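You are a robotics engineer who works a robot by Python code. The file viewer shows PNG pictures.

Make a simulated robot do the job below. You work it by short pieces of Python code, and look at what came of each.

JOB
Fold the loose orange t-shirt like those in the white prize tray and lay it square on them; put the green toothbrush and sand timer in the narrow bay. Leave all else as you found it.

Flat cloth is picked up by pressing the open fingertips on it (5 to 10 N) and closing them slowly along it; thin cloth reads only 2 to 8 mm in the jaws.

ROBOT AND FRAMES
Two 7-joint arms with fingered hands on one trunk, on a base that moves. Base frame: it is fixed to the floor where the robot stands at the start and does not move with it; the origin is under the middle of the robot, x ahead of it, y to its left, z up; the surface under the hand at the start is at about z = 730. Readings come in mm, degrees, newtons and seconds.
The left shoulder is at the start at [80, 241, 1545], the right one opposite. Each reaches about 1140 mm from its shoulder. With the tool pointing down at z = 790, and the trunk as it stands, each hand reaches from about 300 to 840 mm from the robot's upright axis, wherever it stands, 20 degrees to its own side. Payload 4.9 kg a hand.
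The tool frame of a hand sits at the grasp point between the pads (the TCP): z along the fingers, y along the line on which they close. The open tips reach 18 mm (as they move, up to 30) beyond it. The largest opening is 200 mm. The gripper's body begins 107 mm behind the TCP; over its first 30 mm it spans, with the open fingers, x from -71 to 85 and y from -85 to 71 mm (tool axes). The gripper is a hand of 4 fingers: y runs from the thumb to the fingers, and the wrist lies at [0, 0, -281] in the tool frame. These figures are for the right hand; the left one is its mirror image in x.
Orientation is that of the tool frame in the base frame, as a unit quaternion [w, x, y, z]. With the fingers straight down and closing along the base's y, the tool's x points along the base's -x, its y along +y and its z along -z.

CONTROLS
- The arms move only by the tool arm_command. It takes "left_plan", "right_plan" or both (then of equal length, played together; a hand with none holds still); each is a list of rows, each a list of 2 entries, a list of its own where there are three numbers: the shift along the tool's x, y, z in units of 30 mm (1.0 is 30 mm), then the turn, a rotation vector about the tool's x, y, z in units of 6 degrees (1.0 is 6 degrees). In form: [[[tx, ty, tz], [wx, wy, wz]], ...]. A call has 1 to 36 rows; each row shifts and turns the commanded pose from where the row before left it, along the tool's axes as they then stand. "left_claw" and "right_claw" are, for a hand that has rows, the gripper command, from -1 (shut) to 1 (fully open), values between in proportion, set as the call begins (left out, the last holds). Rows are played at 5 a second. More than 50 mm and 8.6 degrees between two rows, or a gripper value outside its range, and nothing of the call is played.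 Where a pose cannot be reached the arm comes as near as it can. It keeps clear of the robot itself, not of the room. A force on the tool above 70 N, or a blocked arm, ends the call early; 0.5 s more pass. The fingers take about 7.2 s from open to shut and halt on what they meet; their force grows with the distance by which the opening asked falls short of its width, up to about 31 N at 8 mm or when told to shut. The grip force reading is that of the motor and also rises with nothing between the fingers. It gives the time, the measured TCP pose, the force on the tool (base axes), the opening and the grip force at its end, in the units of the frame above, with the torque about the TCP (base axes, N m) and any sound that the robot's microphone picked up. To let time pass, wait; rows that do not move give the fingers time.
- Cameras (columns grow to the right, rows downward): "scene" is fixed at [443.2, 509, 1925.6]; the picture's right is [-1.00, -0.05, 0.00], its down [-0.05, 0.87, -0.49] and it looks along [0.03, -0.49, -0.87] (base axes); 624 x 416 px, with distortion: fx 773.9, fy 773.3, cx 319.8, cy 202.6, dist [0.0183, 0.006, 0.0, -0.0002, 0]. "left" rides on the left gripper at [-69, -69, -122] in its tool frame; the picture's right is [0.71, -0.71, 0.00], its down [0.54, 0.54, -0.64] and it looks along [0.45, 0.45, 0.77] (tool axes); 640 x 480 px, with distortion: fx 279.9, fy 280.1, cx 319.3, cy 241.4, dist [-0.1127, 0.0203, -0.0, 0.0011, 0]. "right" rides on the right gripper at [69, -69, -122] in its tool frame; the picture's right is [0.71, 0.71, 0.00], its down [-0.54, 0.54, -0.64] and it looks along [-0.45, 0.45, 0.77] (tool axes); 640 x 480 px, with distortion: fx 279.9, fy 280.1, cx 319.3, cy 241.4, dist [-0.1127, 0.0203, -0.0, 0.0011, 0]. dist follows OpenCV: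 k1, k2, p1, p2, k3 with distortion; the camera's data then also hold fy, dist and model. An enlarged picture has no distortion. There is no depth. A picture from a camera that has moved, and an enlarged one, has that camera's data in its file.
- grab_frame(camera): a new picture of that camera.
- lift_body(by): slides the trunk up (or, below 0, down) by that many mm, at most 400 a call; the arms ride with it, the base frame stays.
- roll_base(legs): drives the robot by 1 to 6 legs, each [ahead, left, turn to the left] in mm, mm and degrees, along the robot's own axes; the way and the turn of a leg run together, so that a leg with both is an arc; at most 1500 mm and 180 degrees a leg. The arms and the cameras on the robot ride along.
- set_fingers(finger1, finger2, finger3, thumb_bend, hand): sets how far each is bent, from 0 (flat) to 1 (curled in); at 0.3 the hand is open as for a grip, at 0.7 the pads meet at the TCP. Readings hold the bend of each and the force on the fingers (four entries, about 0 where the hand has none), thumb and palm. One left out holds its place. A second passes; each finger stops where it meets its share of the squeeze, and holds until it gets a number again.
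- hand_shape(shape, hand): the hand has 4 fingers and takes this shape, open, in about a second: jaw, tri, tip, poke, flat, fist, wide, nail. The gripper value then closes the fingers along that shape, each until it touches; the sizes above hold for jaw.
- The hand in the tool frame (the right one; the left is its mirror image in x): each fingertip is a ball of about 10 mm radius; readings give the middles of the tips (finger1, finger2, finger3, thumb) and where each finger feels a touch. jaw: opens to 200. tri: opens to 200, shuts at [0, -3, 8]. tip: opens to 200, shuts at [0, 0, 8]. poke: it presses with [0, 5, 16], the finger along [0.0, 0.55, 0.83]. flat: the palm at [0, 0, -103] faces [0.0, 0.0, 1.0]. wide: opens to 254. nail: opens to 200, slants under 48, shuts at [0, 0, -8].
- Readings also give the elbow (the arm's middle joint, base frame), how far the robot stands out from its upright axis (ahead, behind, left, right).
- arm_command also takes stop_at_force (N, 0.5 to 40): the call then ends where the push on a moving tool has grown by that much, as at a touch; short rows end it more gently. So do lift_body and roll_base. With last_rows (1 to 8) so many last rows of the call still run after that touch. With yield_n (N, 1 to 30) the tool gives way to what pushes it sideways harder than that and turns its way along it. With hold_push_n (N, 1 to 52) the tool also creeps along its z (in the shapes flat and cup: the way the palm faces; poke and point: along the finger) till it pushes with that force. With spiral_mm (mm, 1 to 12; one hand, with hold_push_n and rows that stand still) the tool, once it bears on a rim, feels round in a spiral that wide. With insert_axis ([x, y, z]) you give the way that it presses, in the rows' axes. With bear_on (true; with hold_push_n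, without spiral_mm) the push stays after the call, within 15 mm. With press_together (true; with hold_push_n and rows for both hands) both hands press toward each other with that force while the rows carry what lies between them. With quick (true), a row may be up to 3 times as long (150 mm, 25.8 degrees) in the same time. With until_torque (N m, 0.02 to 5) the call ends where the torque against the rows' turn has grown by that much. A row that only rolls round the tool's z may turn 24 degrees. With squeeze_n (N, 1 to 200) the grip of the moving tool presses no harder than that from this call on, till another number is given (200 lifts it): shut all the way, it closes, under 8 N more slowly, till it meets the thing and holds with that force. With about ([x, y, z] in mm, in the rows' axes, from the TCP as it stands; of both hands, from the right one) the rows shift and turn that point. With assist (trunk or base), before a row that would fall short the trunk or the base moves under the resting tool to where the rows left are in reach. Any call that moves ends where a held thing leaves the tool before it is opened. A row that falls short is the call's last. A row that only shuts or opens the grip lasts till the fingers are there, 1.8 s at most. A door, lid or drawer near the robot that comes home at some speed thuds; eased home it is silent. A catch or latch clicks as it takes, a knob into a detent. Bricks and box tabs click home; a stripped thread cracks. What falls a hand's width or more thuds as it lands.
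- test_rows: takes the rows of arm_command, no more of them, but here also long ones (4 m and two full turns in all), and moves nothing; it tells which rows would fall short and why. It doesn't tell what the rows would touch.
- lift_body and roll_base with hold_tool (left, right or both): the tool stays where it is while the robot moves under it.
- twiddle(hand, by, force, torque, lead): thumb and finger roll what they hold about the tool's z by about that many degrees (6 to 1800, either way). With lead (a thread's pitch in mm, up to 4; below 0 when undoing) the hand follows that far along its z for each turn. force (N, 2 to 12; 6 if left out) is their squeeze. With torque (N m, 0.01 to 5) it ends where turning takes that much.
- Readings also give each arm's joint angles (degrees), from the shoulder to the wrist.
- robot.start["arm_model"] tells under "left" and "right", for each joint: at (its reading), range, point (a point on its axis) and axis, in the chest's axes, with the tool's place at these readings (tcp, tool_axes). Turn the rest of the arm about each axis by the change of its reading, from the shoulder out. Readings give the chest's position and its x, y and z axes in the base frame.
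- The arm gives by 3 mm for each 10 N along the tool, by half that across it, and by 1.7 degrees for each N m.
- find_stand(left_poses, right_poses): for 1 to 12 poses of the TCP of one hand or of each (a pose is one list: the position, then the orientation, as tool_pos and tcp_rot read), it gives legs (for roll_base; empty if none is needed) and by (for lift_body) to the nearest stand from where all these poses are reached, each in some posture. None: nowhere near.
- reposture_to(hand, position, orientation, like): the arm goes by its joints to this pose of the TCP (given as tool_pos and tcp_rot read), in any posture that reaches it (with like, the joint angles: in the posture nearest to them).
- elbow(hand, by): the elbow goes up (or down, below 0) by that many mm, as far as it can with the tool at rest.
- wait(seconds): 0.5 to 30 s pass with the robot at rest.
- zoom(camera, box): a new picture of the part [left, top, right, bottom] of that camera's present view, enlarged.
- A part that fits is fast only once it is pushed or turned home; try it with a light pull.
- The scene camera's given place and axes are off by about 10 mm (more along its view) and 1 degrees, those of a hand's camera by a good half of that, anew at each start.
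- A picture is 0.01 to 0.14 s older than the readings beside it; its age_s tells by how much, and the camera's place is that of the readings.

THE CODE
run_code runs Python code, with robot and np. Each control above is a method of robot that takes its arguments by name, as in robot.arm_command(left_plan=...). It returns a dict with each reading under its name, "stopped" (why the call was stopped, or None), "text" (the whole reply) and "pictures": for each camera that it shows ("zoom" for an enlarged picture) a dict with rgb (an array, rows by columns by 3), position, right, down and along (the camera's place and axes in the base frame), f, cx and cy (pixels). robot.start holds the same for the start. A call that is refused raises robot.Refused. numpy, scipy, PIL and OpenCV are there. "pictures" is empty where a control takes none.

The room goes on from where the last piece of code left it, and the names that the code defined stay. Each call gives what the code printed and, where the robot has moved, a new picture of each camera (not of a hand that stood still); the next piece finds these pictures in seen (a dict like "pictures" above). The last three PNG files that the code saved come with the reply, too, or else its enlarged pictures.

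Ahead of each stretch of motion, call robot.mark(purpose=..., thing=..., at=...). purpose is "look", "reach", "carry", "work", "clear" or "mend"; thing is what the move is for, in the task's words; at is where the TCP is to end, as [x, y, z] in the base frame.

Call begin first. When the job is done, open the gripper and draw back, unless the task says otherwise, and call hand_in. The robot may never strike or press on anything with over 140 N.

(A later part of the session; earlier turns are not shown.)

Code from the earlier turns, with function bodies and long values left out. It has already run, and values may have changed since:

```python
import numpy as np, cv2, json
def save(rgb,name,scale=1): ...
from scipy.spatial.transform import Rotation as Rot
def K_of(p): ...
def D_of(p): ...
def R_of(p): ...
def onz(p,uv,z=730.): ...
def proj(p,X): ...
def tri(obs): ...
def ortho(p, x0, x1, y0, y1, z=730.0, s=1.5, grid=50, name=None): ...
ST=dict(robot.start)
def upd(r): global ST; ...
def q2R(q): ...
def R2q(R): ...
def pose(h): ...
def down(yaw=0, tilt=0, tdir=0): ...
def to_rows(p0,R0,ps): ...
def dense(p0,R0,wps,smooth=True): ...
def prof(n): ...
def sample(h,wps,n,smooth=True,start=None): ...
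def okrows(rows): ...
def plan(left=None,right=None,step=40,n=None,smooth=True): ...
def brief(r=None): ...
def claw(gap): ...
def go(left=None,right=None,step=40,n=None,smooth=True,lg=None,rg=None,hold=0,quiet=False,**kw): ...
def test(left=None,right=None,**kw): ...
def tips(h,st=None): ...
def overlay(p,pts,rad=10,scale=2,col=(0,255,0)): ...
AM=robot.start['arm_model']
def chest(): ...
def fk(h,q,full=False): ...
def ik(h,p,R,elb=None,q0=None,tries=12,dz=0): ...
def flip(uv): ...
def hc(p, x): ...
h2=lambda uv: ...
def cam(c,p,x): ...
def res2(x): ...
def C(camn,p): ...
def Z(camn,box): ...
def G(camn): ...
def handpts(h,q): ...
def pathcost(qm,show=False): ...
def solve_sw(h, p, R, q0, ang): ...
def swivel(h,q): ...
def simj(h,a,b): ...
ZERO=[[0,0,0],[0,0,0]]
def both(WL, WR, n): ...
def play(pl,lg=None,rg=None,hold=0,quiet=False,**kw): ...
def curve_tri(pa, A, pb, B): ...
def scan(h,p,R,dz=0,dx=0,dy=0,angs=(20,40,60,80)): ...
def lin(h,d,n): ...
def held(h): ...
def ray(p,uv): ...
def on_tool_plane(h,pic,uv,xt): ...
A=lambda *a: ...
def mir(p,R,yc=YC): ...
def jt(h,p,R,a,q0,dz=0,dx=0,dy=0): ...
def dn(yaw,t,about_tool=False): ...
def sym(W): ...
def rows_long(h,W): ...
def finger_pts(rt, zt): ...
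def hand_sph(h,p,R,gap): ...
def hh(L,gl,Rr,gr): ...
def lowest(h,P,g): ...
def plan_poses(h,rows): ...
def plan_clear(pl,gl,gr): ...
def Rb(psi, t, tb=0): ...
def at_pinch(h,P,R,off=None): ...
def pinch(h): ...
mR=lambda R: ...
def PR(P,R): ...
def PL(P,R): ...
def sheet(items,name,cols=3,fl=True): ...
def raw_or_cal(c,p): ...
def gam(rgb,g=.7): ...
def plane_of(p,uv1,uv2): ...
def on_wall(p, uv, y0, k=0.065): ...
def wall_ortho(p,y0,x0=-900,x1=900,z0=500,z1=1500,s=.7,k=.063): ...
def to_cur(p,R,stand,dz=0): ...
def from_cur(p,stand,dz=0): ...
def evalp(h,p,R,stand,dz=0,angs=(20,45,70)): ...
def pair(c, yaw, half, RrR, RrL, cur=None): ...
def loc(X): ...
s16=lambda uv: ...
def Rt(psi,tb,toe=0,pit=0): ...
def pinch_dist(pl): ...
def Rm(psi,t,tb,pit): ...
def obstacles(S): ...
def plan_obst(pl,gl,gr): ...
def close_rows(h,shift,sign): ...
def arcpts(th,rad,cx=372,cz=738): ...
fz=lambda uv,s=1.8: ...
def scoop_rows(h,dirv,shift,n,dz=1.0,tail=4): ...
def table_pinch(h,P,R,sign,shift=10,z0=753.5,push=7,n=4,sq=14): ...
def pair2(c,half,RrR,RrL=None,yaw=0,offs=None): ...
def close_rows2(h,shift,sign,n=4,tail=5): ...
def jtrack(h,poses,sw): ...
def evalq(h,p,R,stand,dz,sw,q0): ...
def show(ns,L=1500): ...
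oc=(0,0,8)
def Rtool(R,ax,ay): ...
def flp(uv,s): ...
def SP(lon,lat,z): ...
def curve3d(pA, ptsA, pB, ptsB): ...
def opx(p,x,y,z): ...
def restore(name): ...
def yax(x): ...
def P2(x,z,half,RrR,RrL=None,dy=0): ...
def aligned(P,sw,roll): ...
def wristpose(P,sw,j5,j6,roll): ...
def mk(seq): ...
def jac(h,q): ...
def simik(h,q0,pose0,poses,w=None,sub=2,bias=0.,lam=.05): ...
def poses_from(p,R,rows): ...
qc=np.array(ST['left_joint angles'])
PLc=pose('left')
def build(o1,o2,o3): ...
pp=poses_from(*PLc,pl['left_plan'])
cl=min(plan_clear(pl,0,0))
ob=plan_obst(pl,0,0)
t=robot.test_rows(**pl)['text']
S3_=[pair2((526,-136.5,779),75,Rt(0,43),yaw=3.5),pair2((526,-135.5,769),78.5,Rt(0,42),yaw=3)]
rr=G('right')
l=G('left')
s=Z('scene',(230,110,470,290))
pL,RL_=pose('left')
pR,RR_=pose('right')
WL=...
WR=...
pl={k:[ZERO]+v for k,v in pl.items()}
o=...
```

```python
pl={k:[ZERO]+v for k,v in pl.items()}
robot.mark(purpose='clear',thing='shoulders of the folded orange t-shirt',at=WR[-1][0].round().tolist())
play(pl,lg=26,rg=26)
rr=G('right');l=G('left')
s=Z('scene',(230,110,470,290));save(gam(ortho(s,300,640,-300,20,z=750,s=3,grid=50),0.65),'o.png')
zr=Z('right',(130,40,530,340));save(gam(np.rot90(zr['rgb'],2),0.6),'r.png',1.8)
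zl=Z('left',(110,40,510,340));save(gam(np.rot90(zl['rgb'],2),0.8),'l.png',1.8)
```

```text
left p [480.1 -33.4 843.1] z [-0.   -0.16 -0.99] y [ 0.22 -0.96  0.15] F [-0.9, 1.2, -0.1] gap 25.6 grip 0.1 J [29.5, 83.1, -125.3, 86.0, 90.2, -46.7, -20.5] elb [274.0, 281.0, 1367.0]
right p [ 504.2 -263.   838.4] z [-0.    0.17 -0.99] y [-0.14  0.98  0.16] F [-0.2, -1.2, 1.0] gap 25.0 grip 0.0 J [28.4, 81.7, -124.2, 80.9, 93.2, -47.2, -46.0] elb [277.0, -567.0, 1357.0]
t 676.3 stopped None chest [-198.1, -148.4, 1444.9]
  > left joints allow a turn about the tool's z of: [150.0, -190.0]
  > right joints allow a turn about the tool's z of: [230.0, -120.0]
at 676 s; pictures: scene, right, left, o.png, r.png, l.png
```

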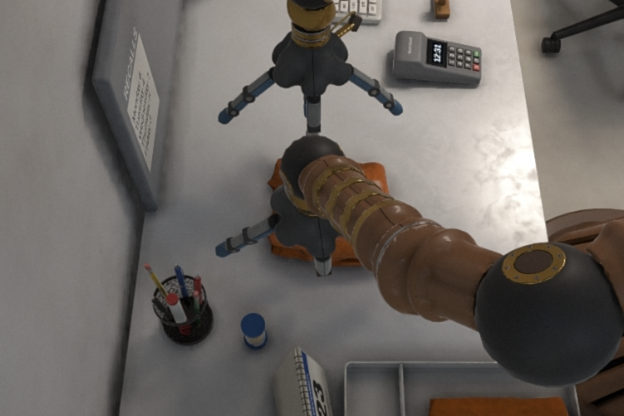

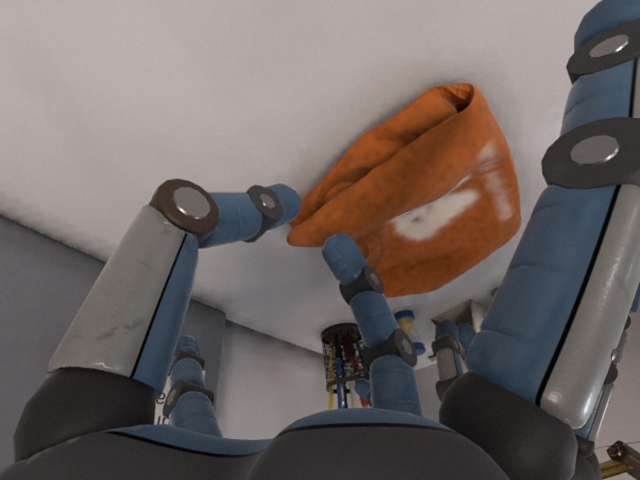

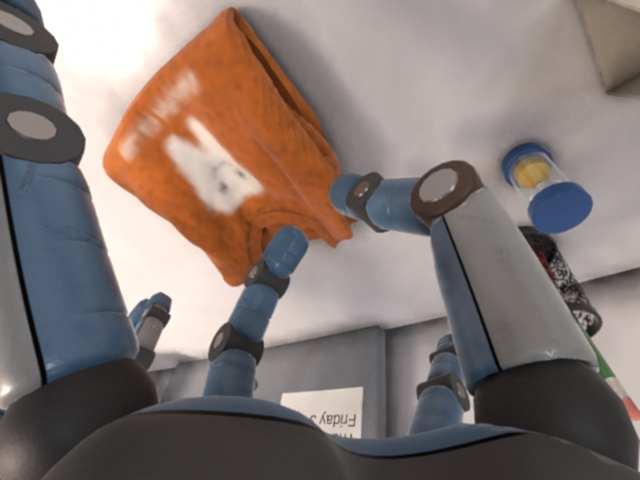

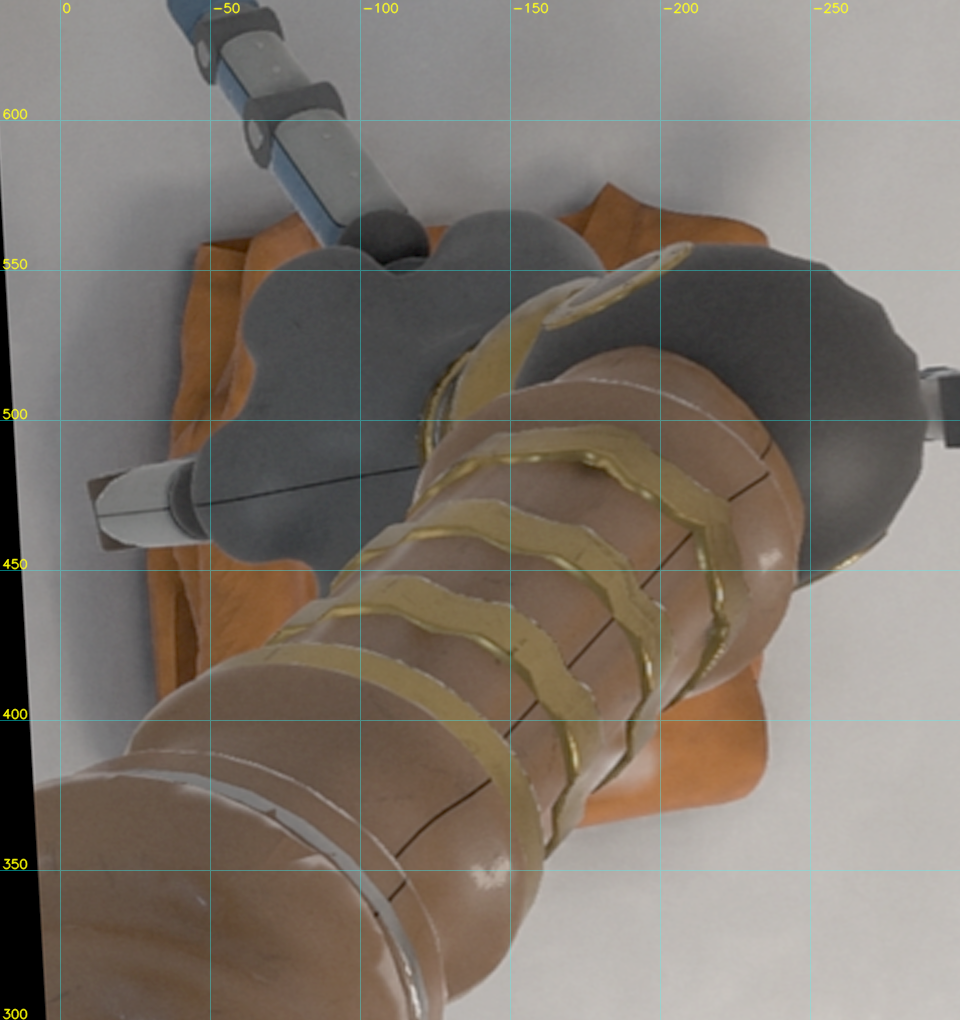

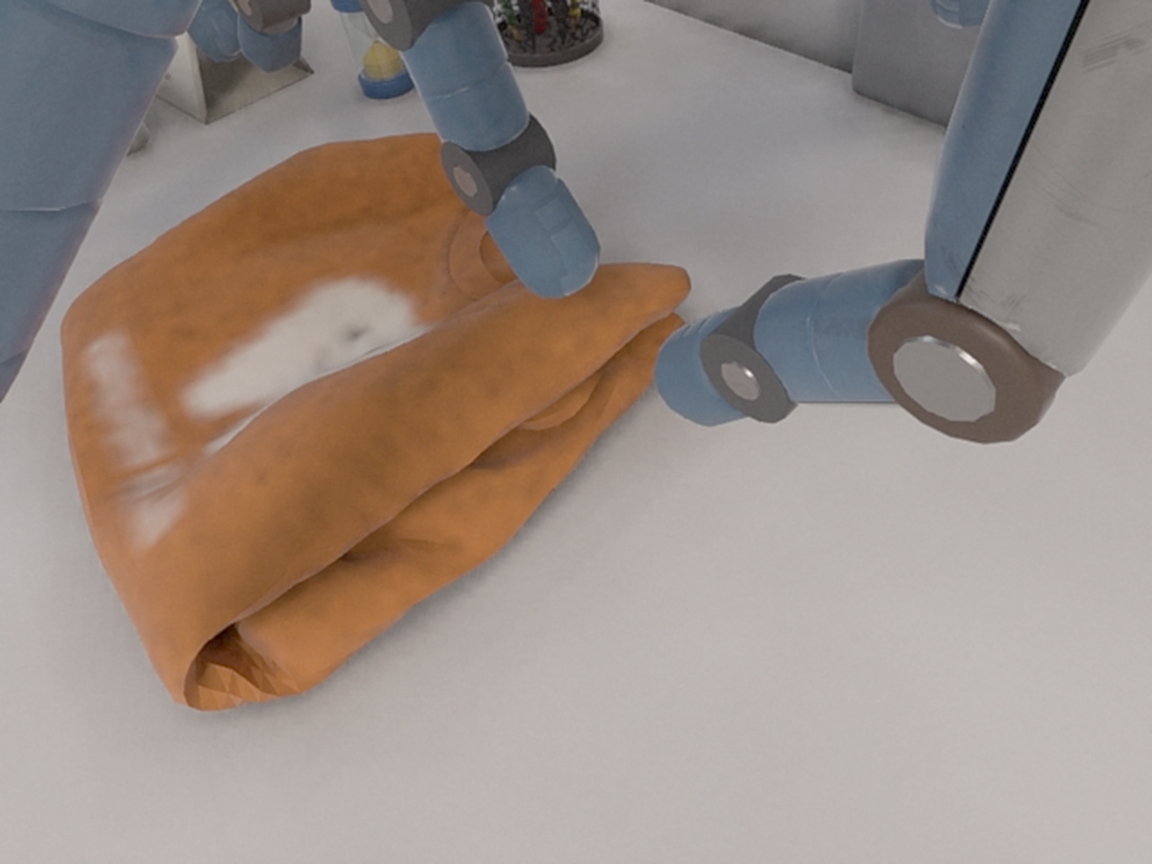

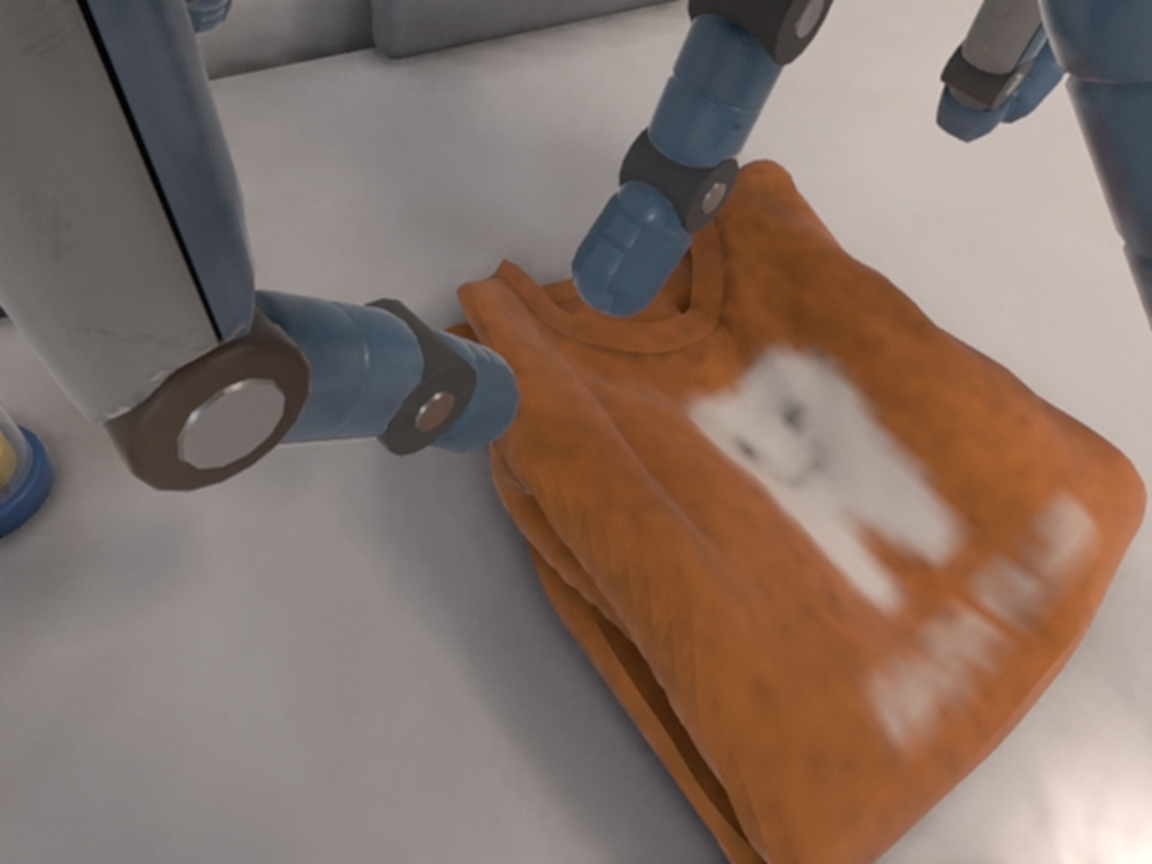

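```python
save(gam(ortho(rr,340,600,-270,-20,z=735,s=4,grid=20),0.6),'o2.png')
save(gam(ortho(l,340,600,-270,-20,z=735,s=4,grid=20),0.9),'o1.png')
print('R bottom',onz(zr,[flp(u,1.8) for u in((655,378),(600,435),(550,492),(490,558),(410,607),(305,692),(205,710))],735).round().tolist())
print('L bottom',onz(zl,[flp(u,1.8) for u in((447,329),(490,450),(497,490),(530,548),(550,600),(620,700),(735,860))],737).round().tolist())
for k,a,b in[('Rsh',(772,163),(680,270)),('eyeR',(793,410),(355,332)),('toothfoot',(893,610),(190,410)),('Rfold',(1140,490),(185,690))]:
    X,e=tri([(zl,flp(a,1.8)),(zr,flp(b,1.8))]);print(k,X.round(),np.round(e,1))
topR=[flp(u,1.8) for u in((690,290),(660,318),(600,368),(520,425),(440,485),(350,550),(240,622),(195,655))]
topRl=[flp(u,1.8) for u in((790,178),(810,215),(850,255),(900,290),(940,328),(1010,375),(1060,410),(1130,460))]
for o in curve3d(zr,topR,zl,topRl): print('Rtop',o)
```

```text
R bottom [[543.0, -218.0, 735.0], [512.0, -225.0, 735.0], [486.0, -233.0, 735.0], [459.0, -240.0, 735.0], [433.0, -238.0, 735.0], [399.0, -240.0, 735.0], [375.0, -227.0, 735.0]]
L bottom [[563.0, -56.0, 737.0], [509.0, -44.0, 737.0], [495.0, -39.0, 737.0], [473.0, -38.0, 737.0], [457.0, -35.0, 737.0], [425.0, -37.0, 737.0], [382.0, -41.0, 737.0]]
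Rsh [ 558. -215.  776.] [1.6 1.6]
eyeR [ 462. -139.  756.] [0.9 0.9]
toothfoot [ 399. -122.  745.] [0.4 0.4]
Rfold [ 379. -231.  754.] [0.5 0.5]
Rtop ([554.0, -223.0, 772.0], 4.4)
Rtop ([545.0, -221.0, 768.0], 0.1)
Rtop ([519.0, -220.0, 761.0], 0.0)
Rtop ([486.0, -222.0, 761.0], 0.1)
Rtop ([457.0, -223.0, 759.0], 0.1)
Rtop ([427.0, -227.0, 760.0], 0.1)
Rtop ([397.0, -228.0, 762.0], 0.0)
Rtop ([387.0, -230.0, 762.0], 1.6)
at 676 s; pictures: o2.png, o1.png
```

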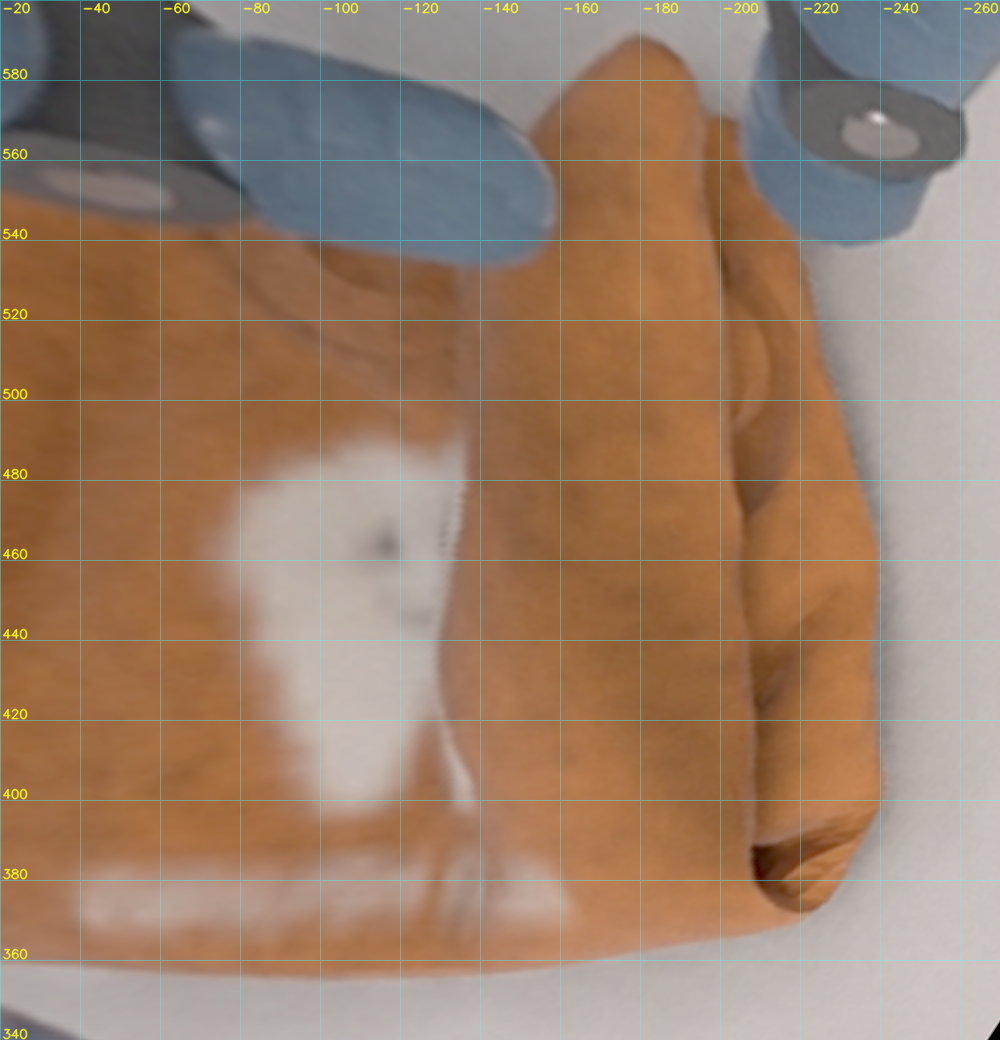

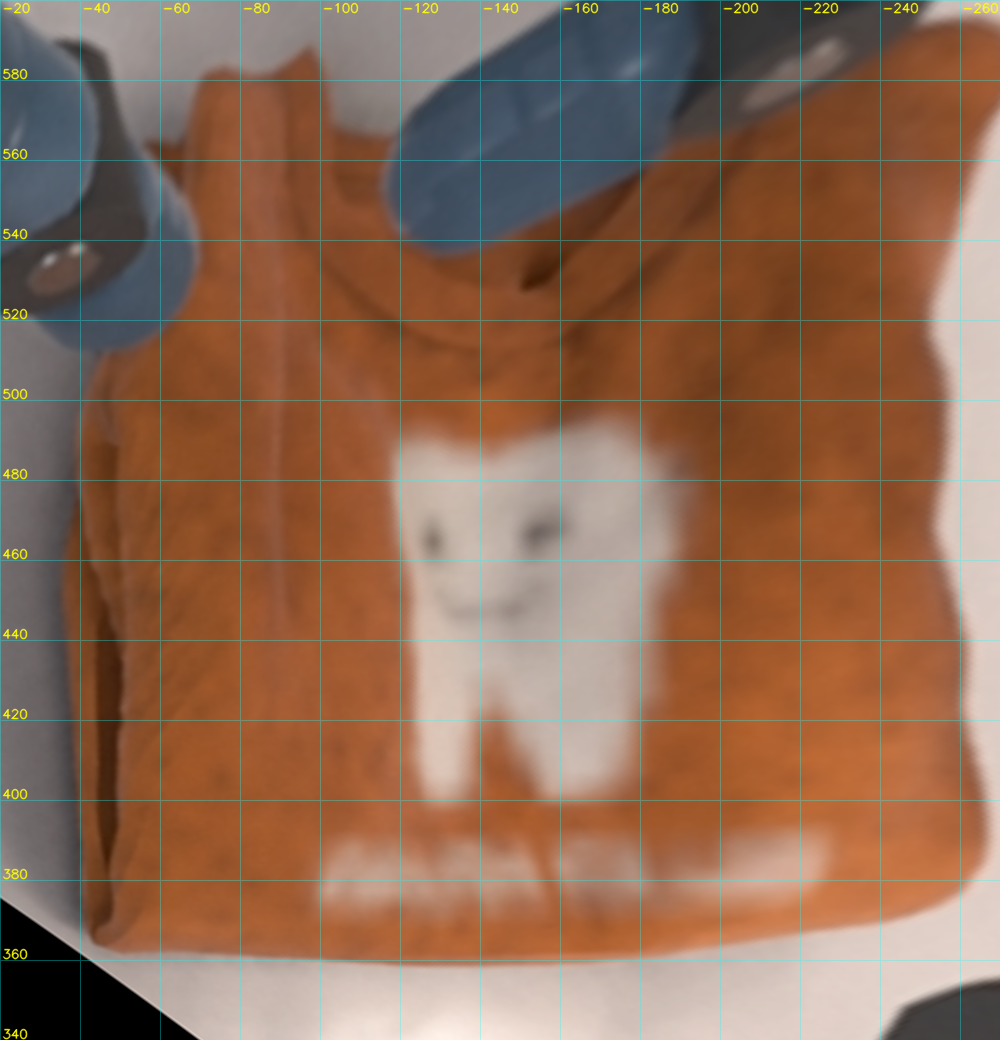

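```python
def edge_pose(h,inner,yaw,tilt,gap,pit=0):
    # pose from the inner tip (finger2); yaw in base terms, tilt about the tool x (outer tip lower)
    R=Rb(180,0,tilt) if h=='right' else mR(Rb(180,0,tilt))
    R=Rot.from_euler('z',yaw,degrees=True)*Rot.from_euler('y',pit,degrees=True)*R
    return at_pinch(h,inner,R,off=(0,10+gap/2,8.5))
for yl,yr,dx in((0,0,0),(10,10,0),(15,15,0),(20,20,0),(10,10,-10),(10,10,10),(15,15,-10),(15,15,10),(-10,-10,0),(10,20,0),(5,15,0)):
    o=[]
    for tilt,gap,sh in((7.5,40,0),(10,22,2),(14,6,4),(17,6,4)):
        L=edge_pose('left',(515+dx,-91+sh,749),yl,tilt,gap);R=edge_pose('right',(515-dx,-178-sh,749),yr,tilt,gap)
        o.append(hh(L,gap,R,gap)[:2])
    print(yl,yr,dx,o)
```

```text
0 0 0 [(1, 'f2'), (3, 'f2'), (11, 'f2'), (18, 'f2')]
10 10 0 [(4, 'f2'), (6, 'f2'), (13, 'f2'), (19, 'f2')]
15 15 0 [(7, 'f2'), (9, 'f2'), (15, 'f2'), (21, 'f2')]
20 20 0 [(10, 'f2'), (12, 'f2'), (19, 'f2'), (24, 'f2')]
10 10 -10 [(4, 'f2'), (6, 'f2'), (13, 'f2'), (20, 'f2')]
10 10 10 [(15, 'f2'), (16, 'f2'), (22, 'f2'), (27, 'f2')]
15 15 -10 [(4, 'f2'), (6, 'f2'), (13, 'f2'), (20, 'f2')]
15 15 10 [(19, 'f2'), (21, 'f2'), (26, 'f2'), (30, 'f2')]
-10 -10 0 [(4, 'f2'), (6, 'f2'), (13, 'f2'), (19, 'f2')]
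10 20 0 [(7, 'f2'), (9, 'f2'), (16, 'f2'), (21, 'f2')]
5 15 0 [(4, 'f2'), (6, 'f2'), (13, 'f2'), (20, 'f2')]
at 676 s; pictures: none, as the robot has not moved
```

```python
gp=42
def Wl(z,dy,t): return edge_pose('left',(508,-91+dy,z),-10,t,gp,pit=2.5)
def Wr(z,dy,t): return edge_pose('right',(522,-179-dy,z),-10,t,gp,pit=2.5)
print('near spare z',[(P[0]+P[1].apply([s_*116,0,2])).round().tolist() for P in(Wl(749,0,7),Wr(750,0,9)) for s_ in(1,-1)])
WL=[Wl(815,10,8),Wl(785,2,7),Wl(752,0,7)];WR=[Wr(815,12,9),Wr(788,2,9),Wr(753.5,0,9)]
pl,d=both(WL,WR,11)
print(min(plan_clear(pl,gp,gp)),plan_obst(pl,gp,gp))
t=robot.test_rows(**pl)['text'];print(t)
```

```text
near spare z [[628.0, -80.0, 747.0], [399.0, -40.0, 757.0], [402.0, -190.0, 757.0], [631.0, -230.0, 747.0]]
(13, 'f2', 'f2') {'left': {'timer': 61, 'pens': 39, 'table': 3}, 'right': {'back': 77, 'table': 3}}
every row is in reach
left fingertips at the last pose, as now bent (base frame): [[371.0, -32.0, 775.0], [509.0, -83.0, 752.0], [658.0, -83.0, 764.0], [517.0, -38.0, 746.0]]
right fingertips at the last pose, as now bent (base frame): [[374.0, -187.0, 777.0], [521.0, -186.0, 754.0], [661.0, -237.0, 765.0], [513.0, -231.0, 747.0]]
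at 676 s; pictures: scene
```

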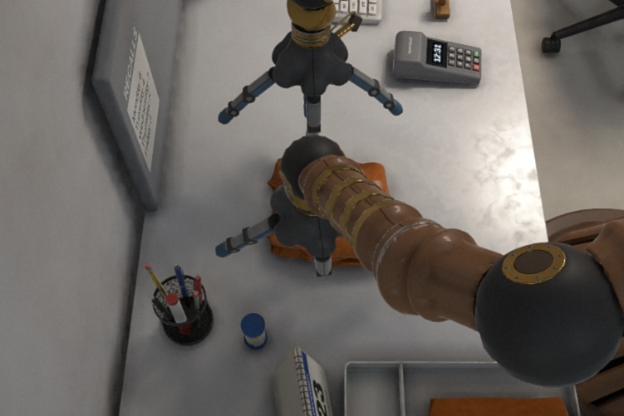

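```python
robot.mark(purpose='reach',thing='open-end corners of the folded orange t-shirt',at=[515,-135,752])
play(pl,lg=gp,rg=gp,quiet=True)
r=upd(robot.arm_command(left_plan=[ZERO]*5,right_plan=[ZERO]*5,hold_push_n=8))
print(ST['left_ft_force'],ST['right_ft_force'],ST['left_finger forces'],ST['right_finger forces'])
print(tips('left').round(1).tolist(),tips('right').round(1).tolist())
zl=Z('left',(170,90,470,315));save(gam(np.rot90(zl['rgb'],2),0.9),'zl.png',1.6)
zr=Z('right',(170,90,470,315));save(gam(np.rot90(zr['rgb'],2),0.7),'zr.png',1.6)
```

```text
[-0.9, 2.0, 8.1] [-2.2, -1.7, 7.6] [0.0, 0.0, 0.0, 0.1, 6.8, 0.0] [0.0, 0.0, 0.0, 0.1, 5.7, 0.0]
[[371.4, -32.4, 770.5], [507.8, -91.6, 748.1], [658.3, -83.4, 759.0], [518.3, -30.8, 741.7]] [[373.3, -185.8, 772.6], [522.6, -177.9, 750.6], [660.1, -237.5, 759.7], [511.2, -237.6, 741.5]]
at 681 s; pictures: scene, right, left, zl.png, zr.png
```

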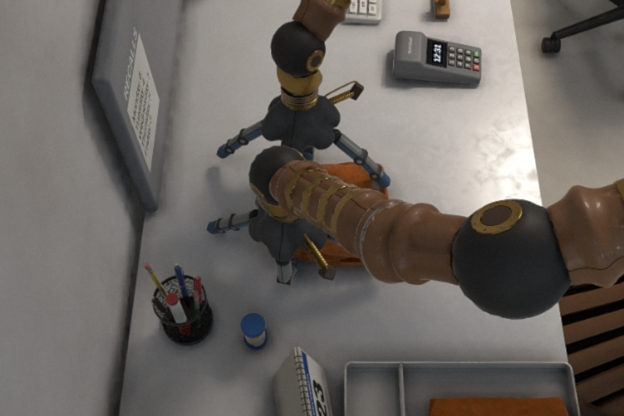

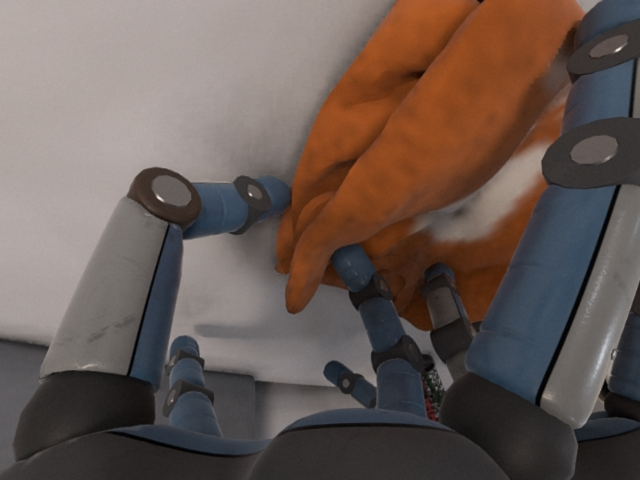

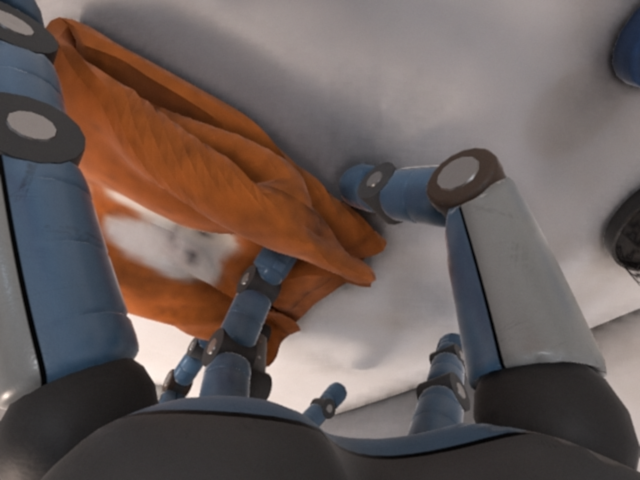

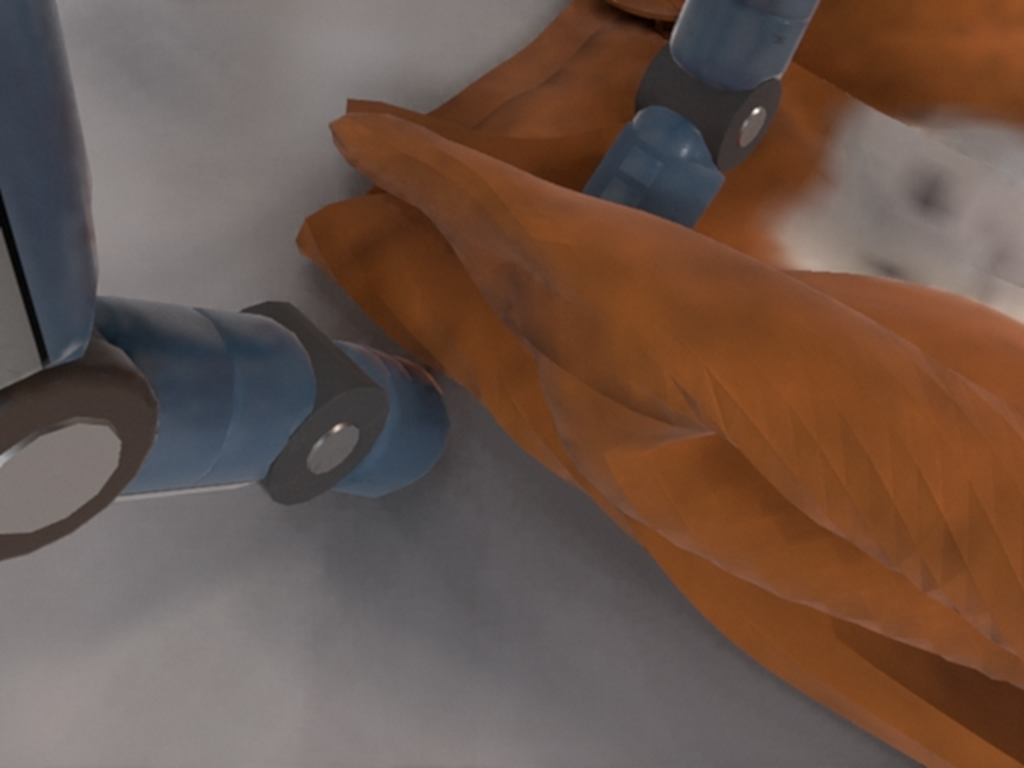

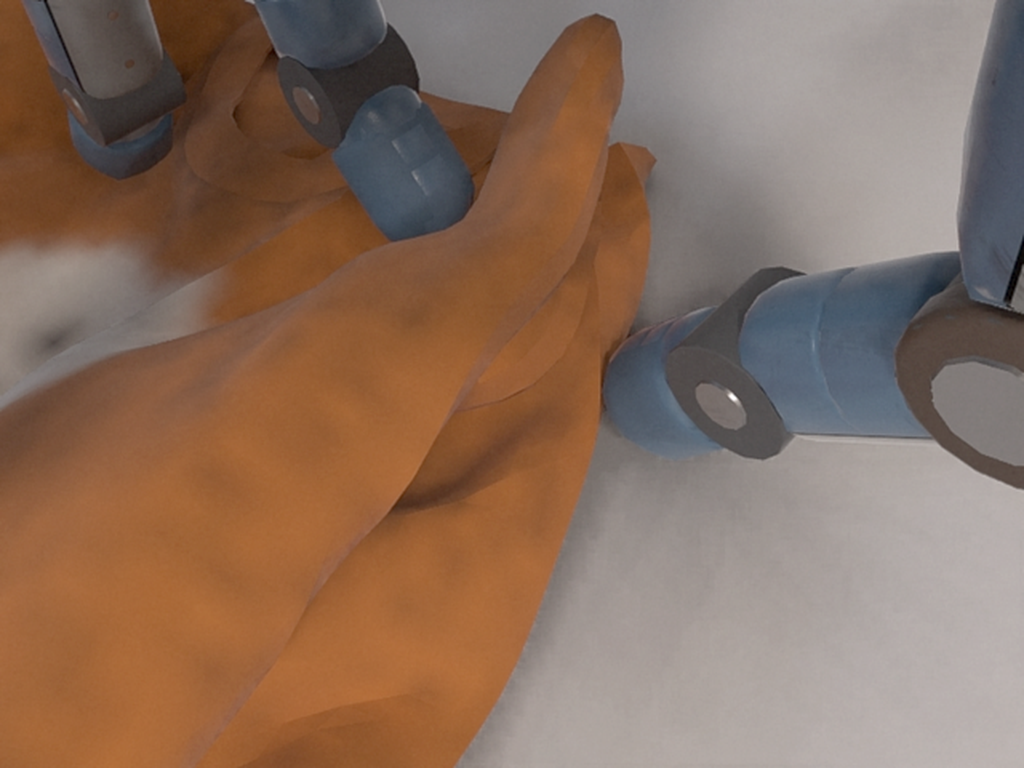

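```python
import inspect
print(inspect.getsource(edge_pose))
brief()
for h in('left','right'): print(h,tips(h).round(1).tolist(),held(h), ST.get(h+'_finger_forces'))
print([k for k in ST.keys()])
l=G('left');r=G('right');s=G('scene')
print(type(l), [a for a in dir(l) if not a.startswith('_')][:30])
```

```text
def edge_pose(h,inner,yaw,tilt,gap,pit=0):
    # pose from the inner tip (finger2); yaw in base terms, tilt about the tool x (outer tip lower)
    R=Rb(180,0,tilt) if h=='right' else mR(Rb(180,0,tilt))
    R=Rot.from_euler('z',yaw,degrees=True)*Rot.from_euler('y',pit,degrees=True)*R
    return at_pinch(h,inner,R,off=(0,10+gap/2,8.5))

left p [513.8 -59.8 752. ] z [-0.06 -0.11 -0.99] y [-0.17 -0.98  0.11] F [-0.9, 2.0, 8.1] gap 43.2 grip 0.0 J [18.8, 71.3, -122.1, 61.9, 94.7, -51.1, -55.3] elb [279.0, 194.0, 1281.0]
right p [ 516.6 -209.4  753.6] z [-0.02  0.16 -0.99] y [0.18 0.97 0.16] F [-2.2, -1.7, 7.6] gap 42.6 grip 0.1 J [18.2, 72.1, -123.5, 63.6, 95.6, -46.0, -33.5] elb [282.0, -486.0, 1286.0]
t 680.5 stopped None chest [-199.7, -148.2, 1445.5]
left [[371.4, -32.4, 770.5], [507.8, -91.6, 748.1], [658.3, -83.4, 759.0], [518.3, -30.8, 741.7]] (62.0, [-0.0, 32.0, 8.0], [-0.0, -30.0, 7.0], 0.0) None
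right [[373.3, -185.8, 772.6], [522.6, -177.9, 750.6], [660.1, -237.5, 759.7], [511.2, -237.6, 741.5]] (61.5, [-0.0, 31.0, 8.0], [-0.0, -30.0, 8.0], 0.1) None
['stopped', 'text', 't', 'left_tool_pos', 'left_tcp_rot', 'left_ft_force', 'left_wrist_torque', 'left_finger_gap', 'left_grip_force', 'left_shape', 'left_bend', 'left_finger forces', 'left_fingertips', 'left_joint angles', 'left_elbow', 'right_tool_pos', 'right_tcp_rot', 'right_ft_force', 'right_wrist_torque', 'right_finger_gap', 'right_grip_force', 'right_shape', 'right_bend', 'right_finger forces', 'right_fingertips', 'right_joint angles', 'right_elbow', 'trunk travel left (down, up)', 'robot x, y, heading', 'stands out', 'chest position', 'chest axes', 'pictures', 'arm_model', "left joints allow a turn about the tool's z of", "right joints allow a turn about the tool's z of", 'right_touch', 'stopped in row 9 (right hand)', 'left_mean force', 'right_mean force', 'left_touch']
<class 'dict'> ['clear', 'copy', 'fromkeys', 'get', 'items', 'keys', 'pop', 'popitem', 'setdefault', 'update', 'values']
at 681 s; pictures: none, as the robot has not moved
```

```python
print(l.keys())
save(np.hstack([l['rgb'][::-1,::-1],r['rgb'][::-1,::-1]]),'hands.png',1.4)
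z=Z('scene',[330,90,570,250]);save(z['rgb'],'sz.png')
save(s['rgb'],'scene.png',1.6)
print(ST['left_finger forces'],ST['right_finger forces'])
```

```text
dict_keys(['position', 'right', 'down', 'along', 'f', 'cx', 'cy', 'fy', 'dist', 'model', 'age_s', 'rgb'])
[0.0, 0.0, 0.0, 0.1, 6.8, 0.0] [0.0, 0.0, 0.0, 0.1, 5.7, 0.0]
at 681 s; pictures: hands.png, sz.png, scene.png
```

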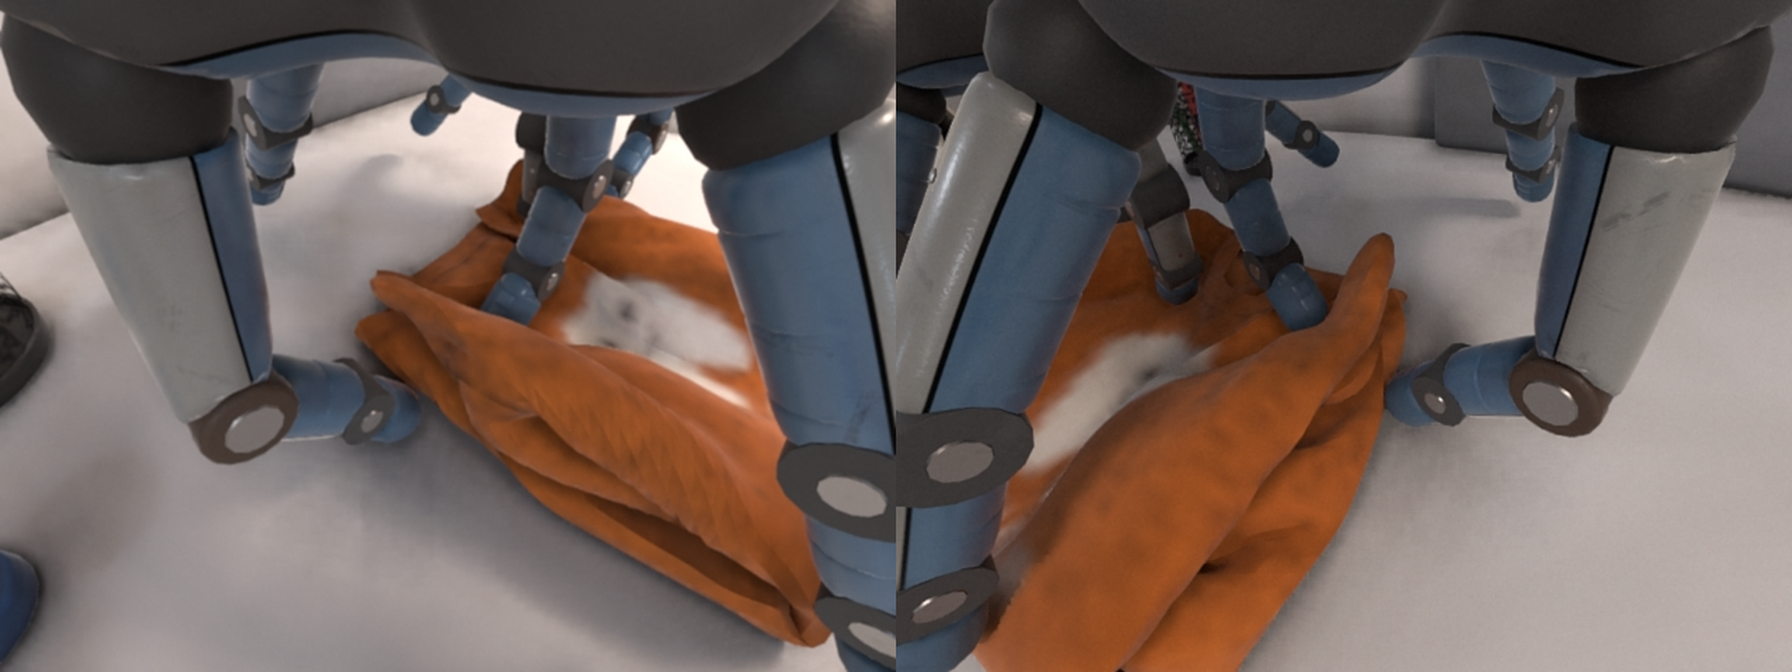

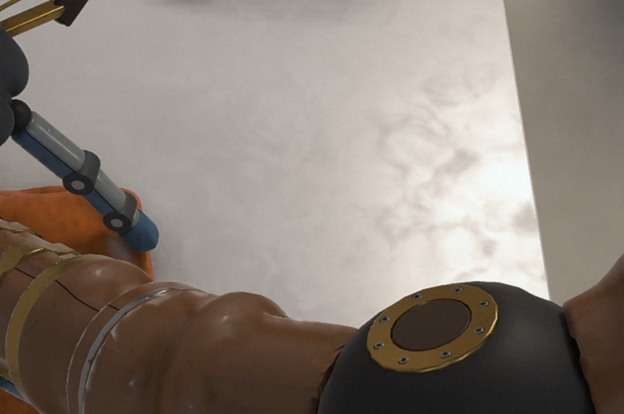

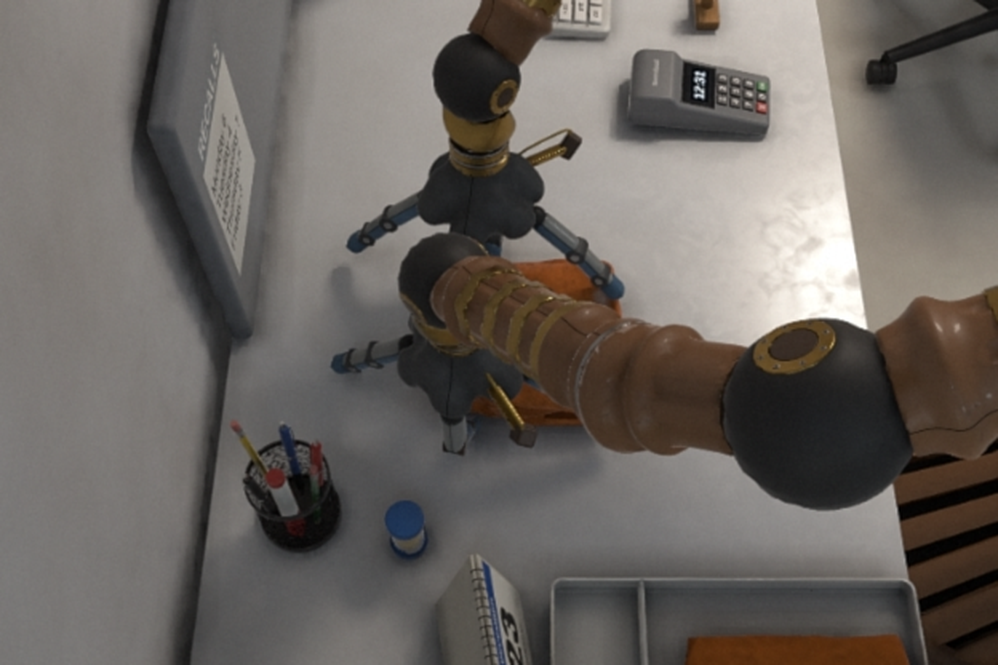

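```python
def close_plan(h,t0,dz,tmax,out,n=7,dn=1.2):
    i0=tips(h)[1];g0=held(h)[0]-20;s=1 if h=='left' else -1
    ref=edge_pose(h,i0,-10,t0,g0,2.5);d=Rot.from_euler('z',-10,degrees=True).apply([0,s,0]);P=[];info=[]
    for i in range(1,n+1):
        g=max(g0-5.56*i,3);t=min(np.degrees(np.arcsin(dz/(20+g))),tmax)
        P.append(edge_pose(h,i0+d*out*(i/n)**1.5+A(0,0,-dn),-10,t,g,2.5));info.append((round(g),round(t,1)))
    return to_rows(*ref,P),P,info
rl,PL,il=close_plan('left',7,6.2,15.5,2.5);rr_,PR,ir=close_plan('right',9,8.2,19,2.5)
print(il,ir)
for a,b,x in zip(PL,PR,il):
    g=x[0]
    print(hh(a,g,b,g),(a[0]+a[1].apply([0,-10-g/2,8])).round(1),(b[0]+b[1].apply([0,-10-g/2,8])).round(1))
pl={'left_plan':rl+[ZERO]*4,'right_plan':rr_+[ZERO]*4}
print(robot.test_rows(**pl)['text'])
print([(P[0]+P[1].apply([s_*116,0,2])).round().tolist() for P in(PL[-1],PR[-1]) for s_ in(1,-1)])
```

```text
[(36, np.float64(6.3)), (31, np.float64(7.0)), (25, np.float64(7.9)), (20, np.float64(9.0)), (14, np.float64(10.4)), (9, np.float64(12.5)), (3, 15.5)] [(36, np.float64(8.4)), (30, np.float64(9.4)), (25, np.float64(10.5)), (19, np.float64(12.1)), (14, np.float64(14.1)), (8, np.float64(16.9)), (3, 19)]
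(9, 'f2', 'f2') [517.3 -36.3 741.2] [ 512.6 -232.6  741.7]
(9, 'f2', 'f2') [516.4 -41.3 741.2] [ 513.5 -227.5  741.6]
(10, 'f2', 'f2') [515.5 -46.7 741.2] [ 514.4 -222.1  741.6]
(11, 'f2', 'f2') [514.6 -51.6 741.1] [ 515.3 -217.2  741.6]
(13, 'f2', 'f2') [513.7 -57.  741.2] [ 516.2 -211.8  741.6]
(16, 'f2', 'f2') [512.8 -61.8 741.1] [ 517.1 -206.8  741.5]
(20, 'f2', 'f2') [511.9 -67.1 741.2] [ 518.  -201.9  742.3]
every row is in reach
left fingertips at the last pose, as now bent (base frame): [[368.0, -47.0, 767.0], [505.0, -107.0, 749.0], [655.0, -98.0, 755.0], [514.0, -49.0, 733.0]]
right fingertips at the last pose, as now bent (base frame): [[376.0, -173.0, 770.0], [525.0, -162.0, 754.0], [663.0, -223.0, 757.0], [515.0, -219.0, 734.0]]
[[625.0, -97.0, 745.0], [397.0, -56.0, 755.0], [406.0, -173.0, 757.0], [634.0, -213.0, 747.0]]
at 681 s; pictures: scene
```

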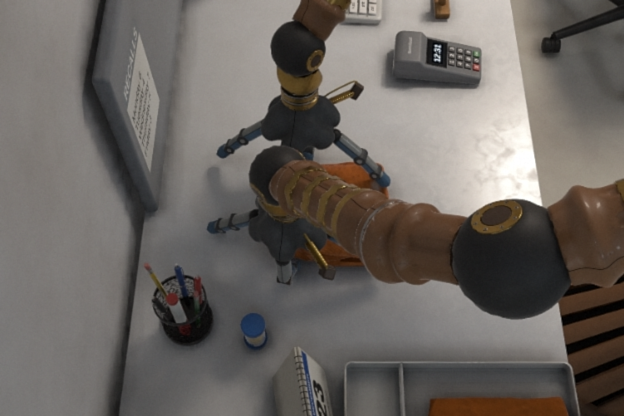

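```python
robot.mark(purpose='reach',thing='side edges of the folded orange t-shirt',at=[515,-135,752])
r=upd(robot.arm_command(**pl,left_claw=-1,right_claw=-1,hold_push_n=8,squeeze_n=16));brief(r)
print(held('left'),held('right'),pinch('left').round(1),pinch('right').round(1))
print(tips('left').round(1).tolist(),tips('right').round(1).tolist())
zl=Z('left',(170,90,470,315));save(gam(np.rot90(zl['rgb'],2),0.9),'zl.png',1.6)
zr=Z('right',(170,90,470,315));save(gam(np.rot90(zr['rgb'],2),0.7),'zr.png',1.6)
```

```text
left p [511.4 -74.8 751.5] z [-0.08 -0.26 -0.96] y [-0.16 -0.95  0.27] F [-0.5, 2.7, 7.4] gap 0.0 grip 15.9 J [22.4, 67.5, -116.6, 60.2, 99.1, -50.5, -64.9] elb [263.0, 214.0, 1257.0]
right p [ 519.9 -193.4  751.8] z [ 0.01  0.34 -0.94] y [0.18 0.93 0.33] F [-0.6, -3.4, 8.0] gap 0.3 grip 15.4 J [23.5, 67.7, -118.5, 64.0, 97.8, -41.3, -42.2] elb [261.0, -518.0, 1258.1]
t 684.2 stopped None chest [-199.8, -148.3, 1445.5]
  > left joints allow a turn about the tool's z of: [100.0, -250.0]
  > right joints allow a turn about the tool's z of: [230.0, -130.0]
(21.8, [-0.0, 12.0, 9.0], [0.0, -9.0, 8.0], 15.9) (22.2, [2.0, 13.0, 9.0], [1.0, -9.0, 8.0], 15.4) [510.3 -78.6 743.5] [ 518.9 -188.8  744.4]
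[[387.4, -53.3, 753.9], [508.3, -89.0, 745.8], [636.8, -97.0, 746.2], [512.3, -68.1, 741.2]] [[397.7, -171.4, 755.4], [520.1, -178.3, 747.8], [640.8, -213.7, 743.6], [517.8, -199.3, 741.1]]
at 685 s; pictures: scene, right, left, zl.png, zr.png
```

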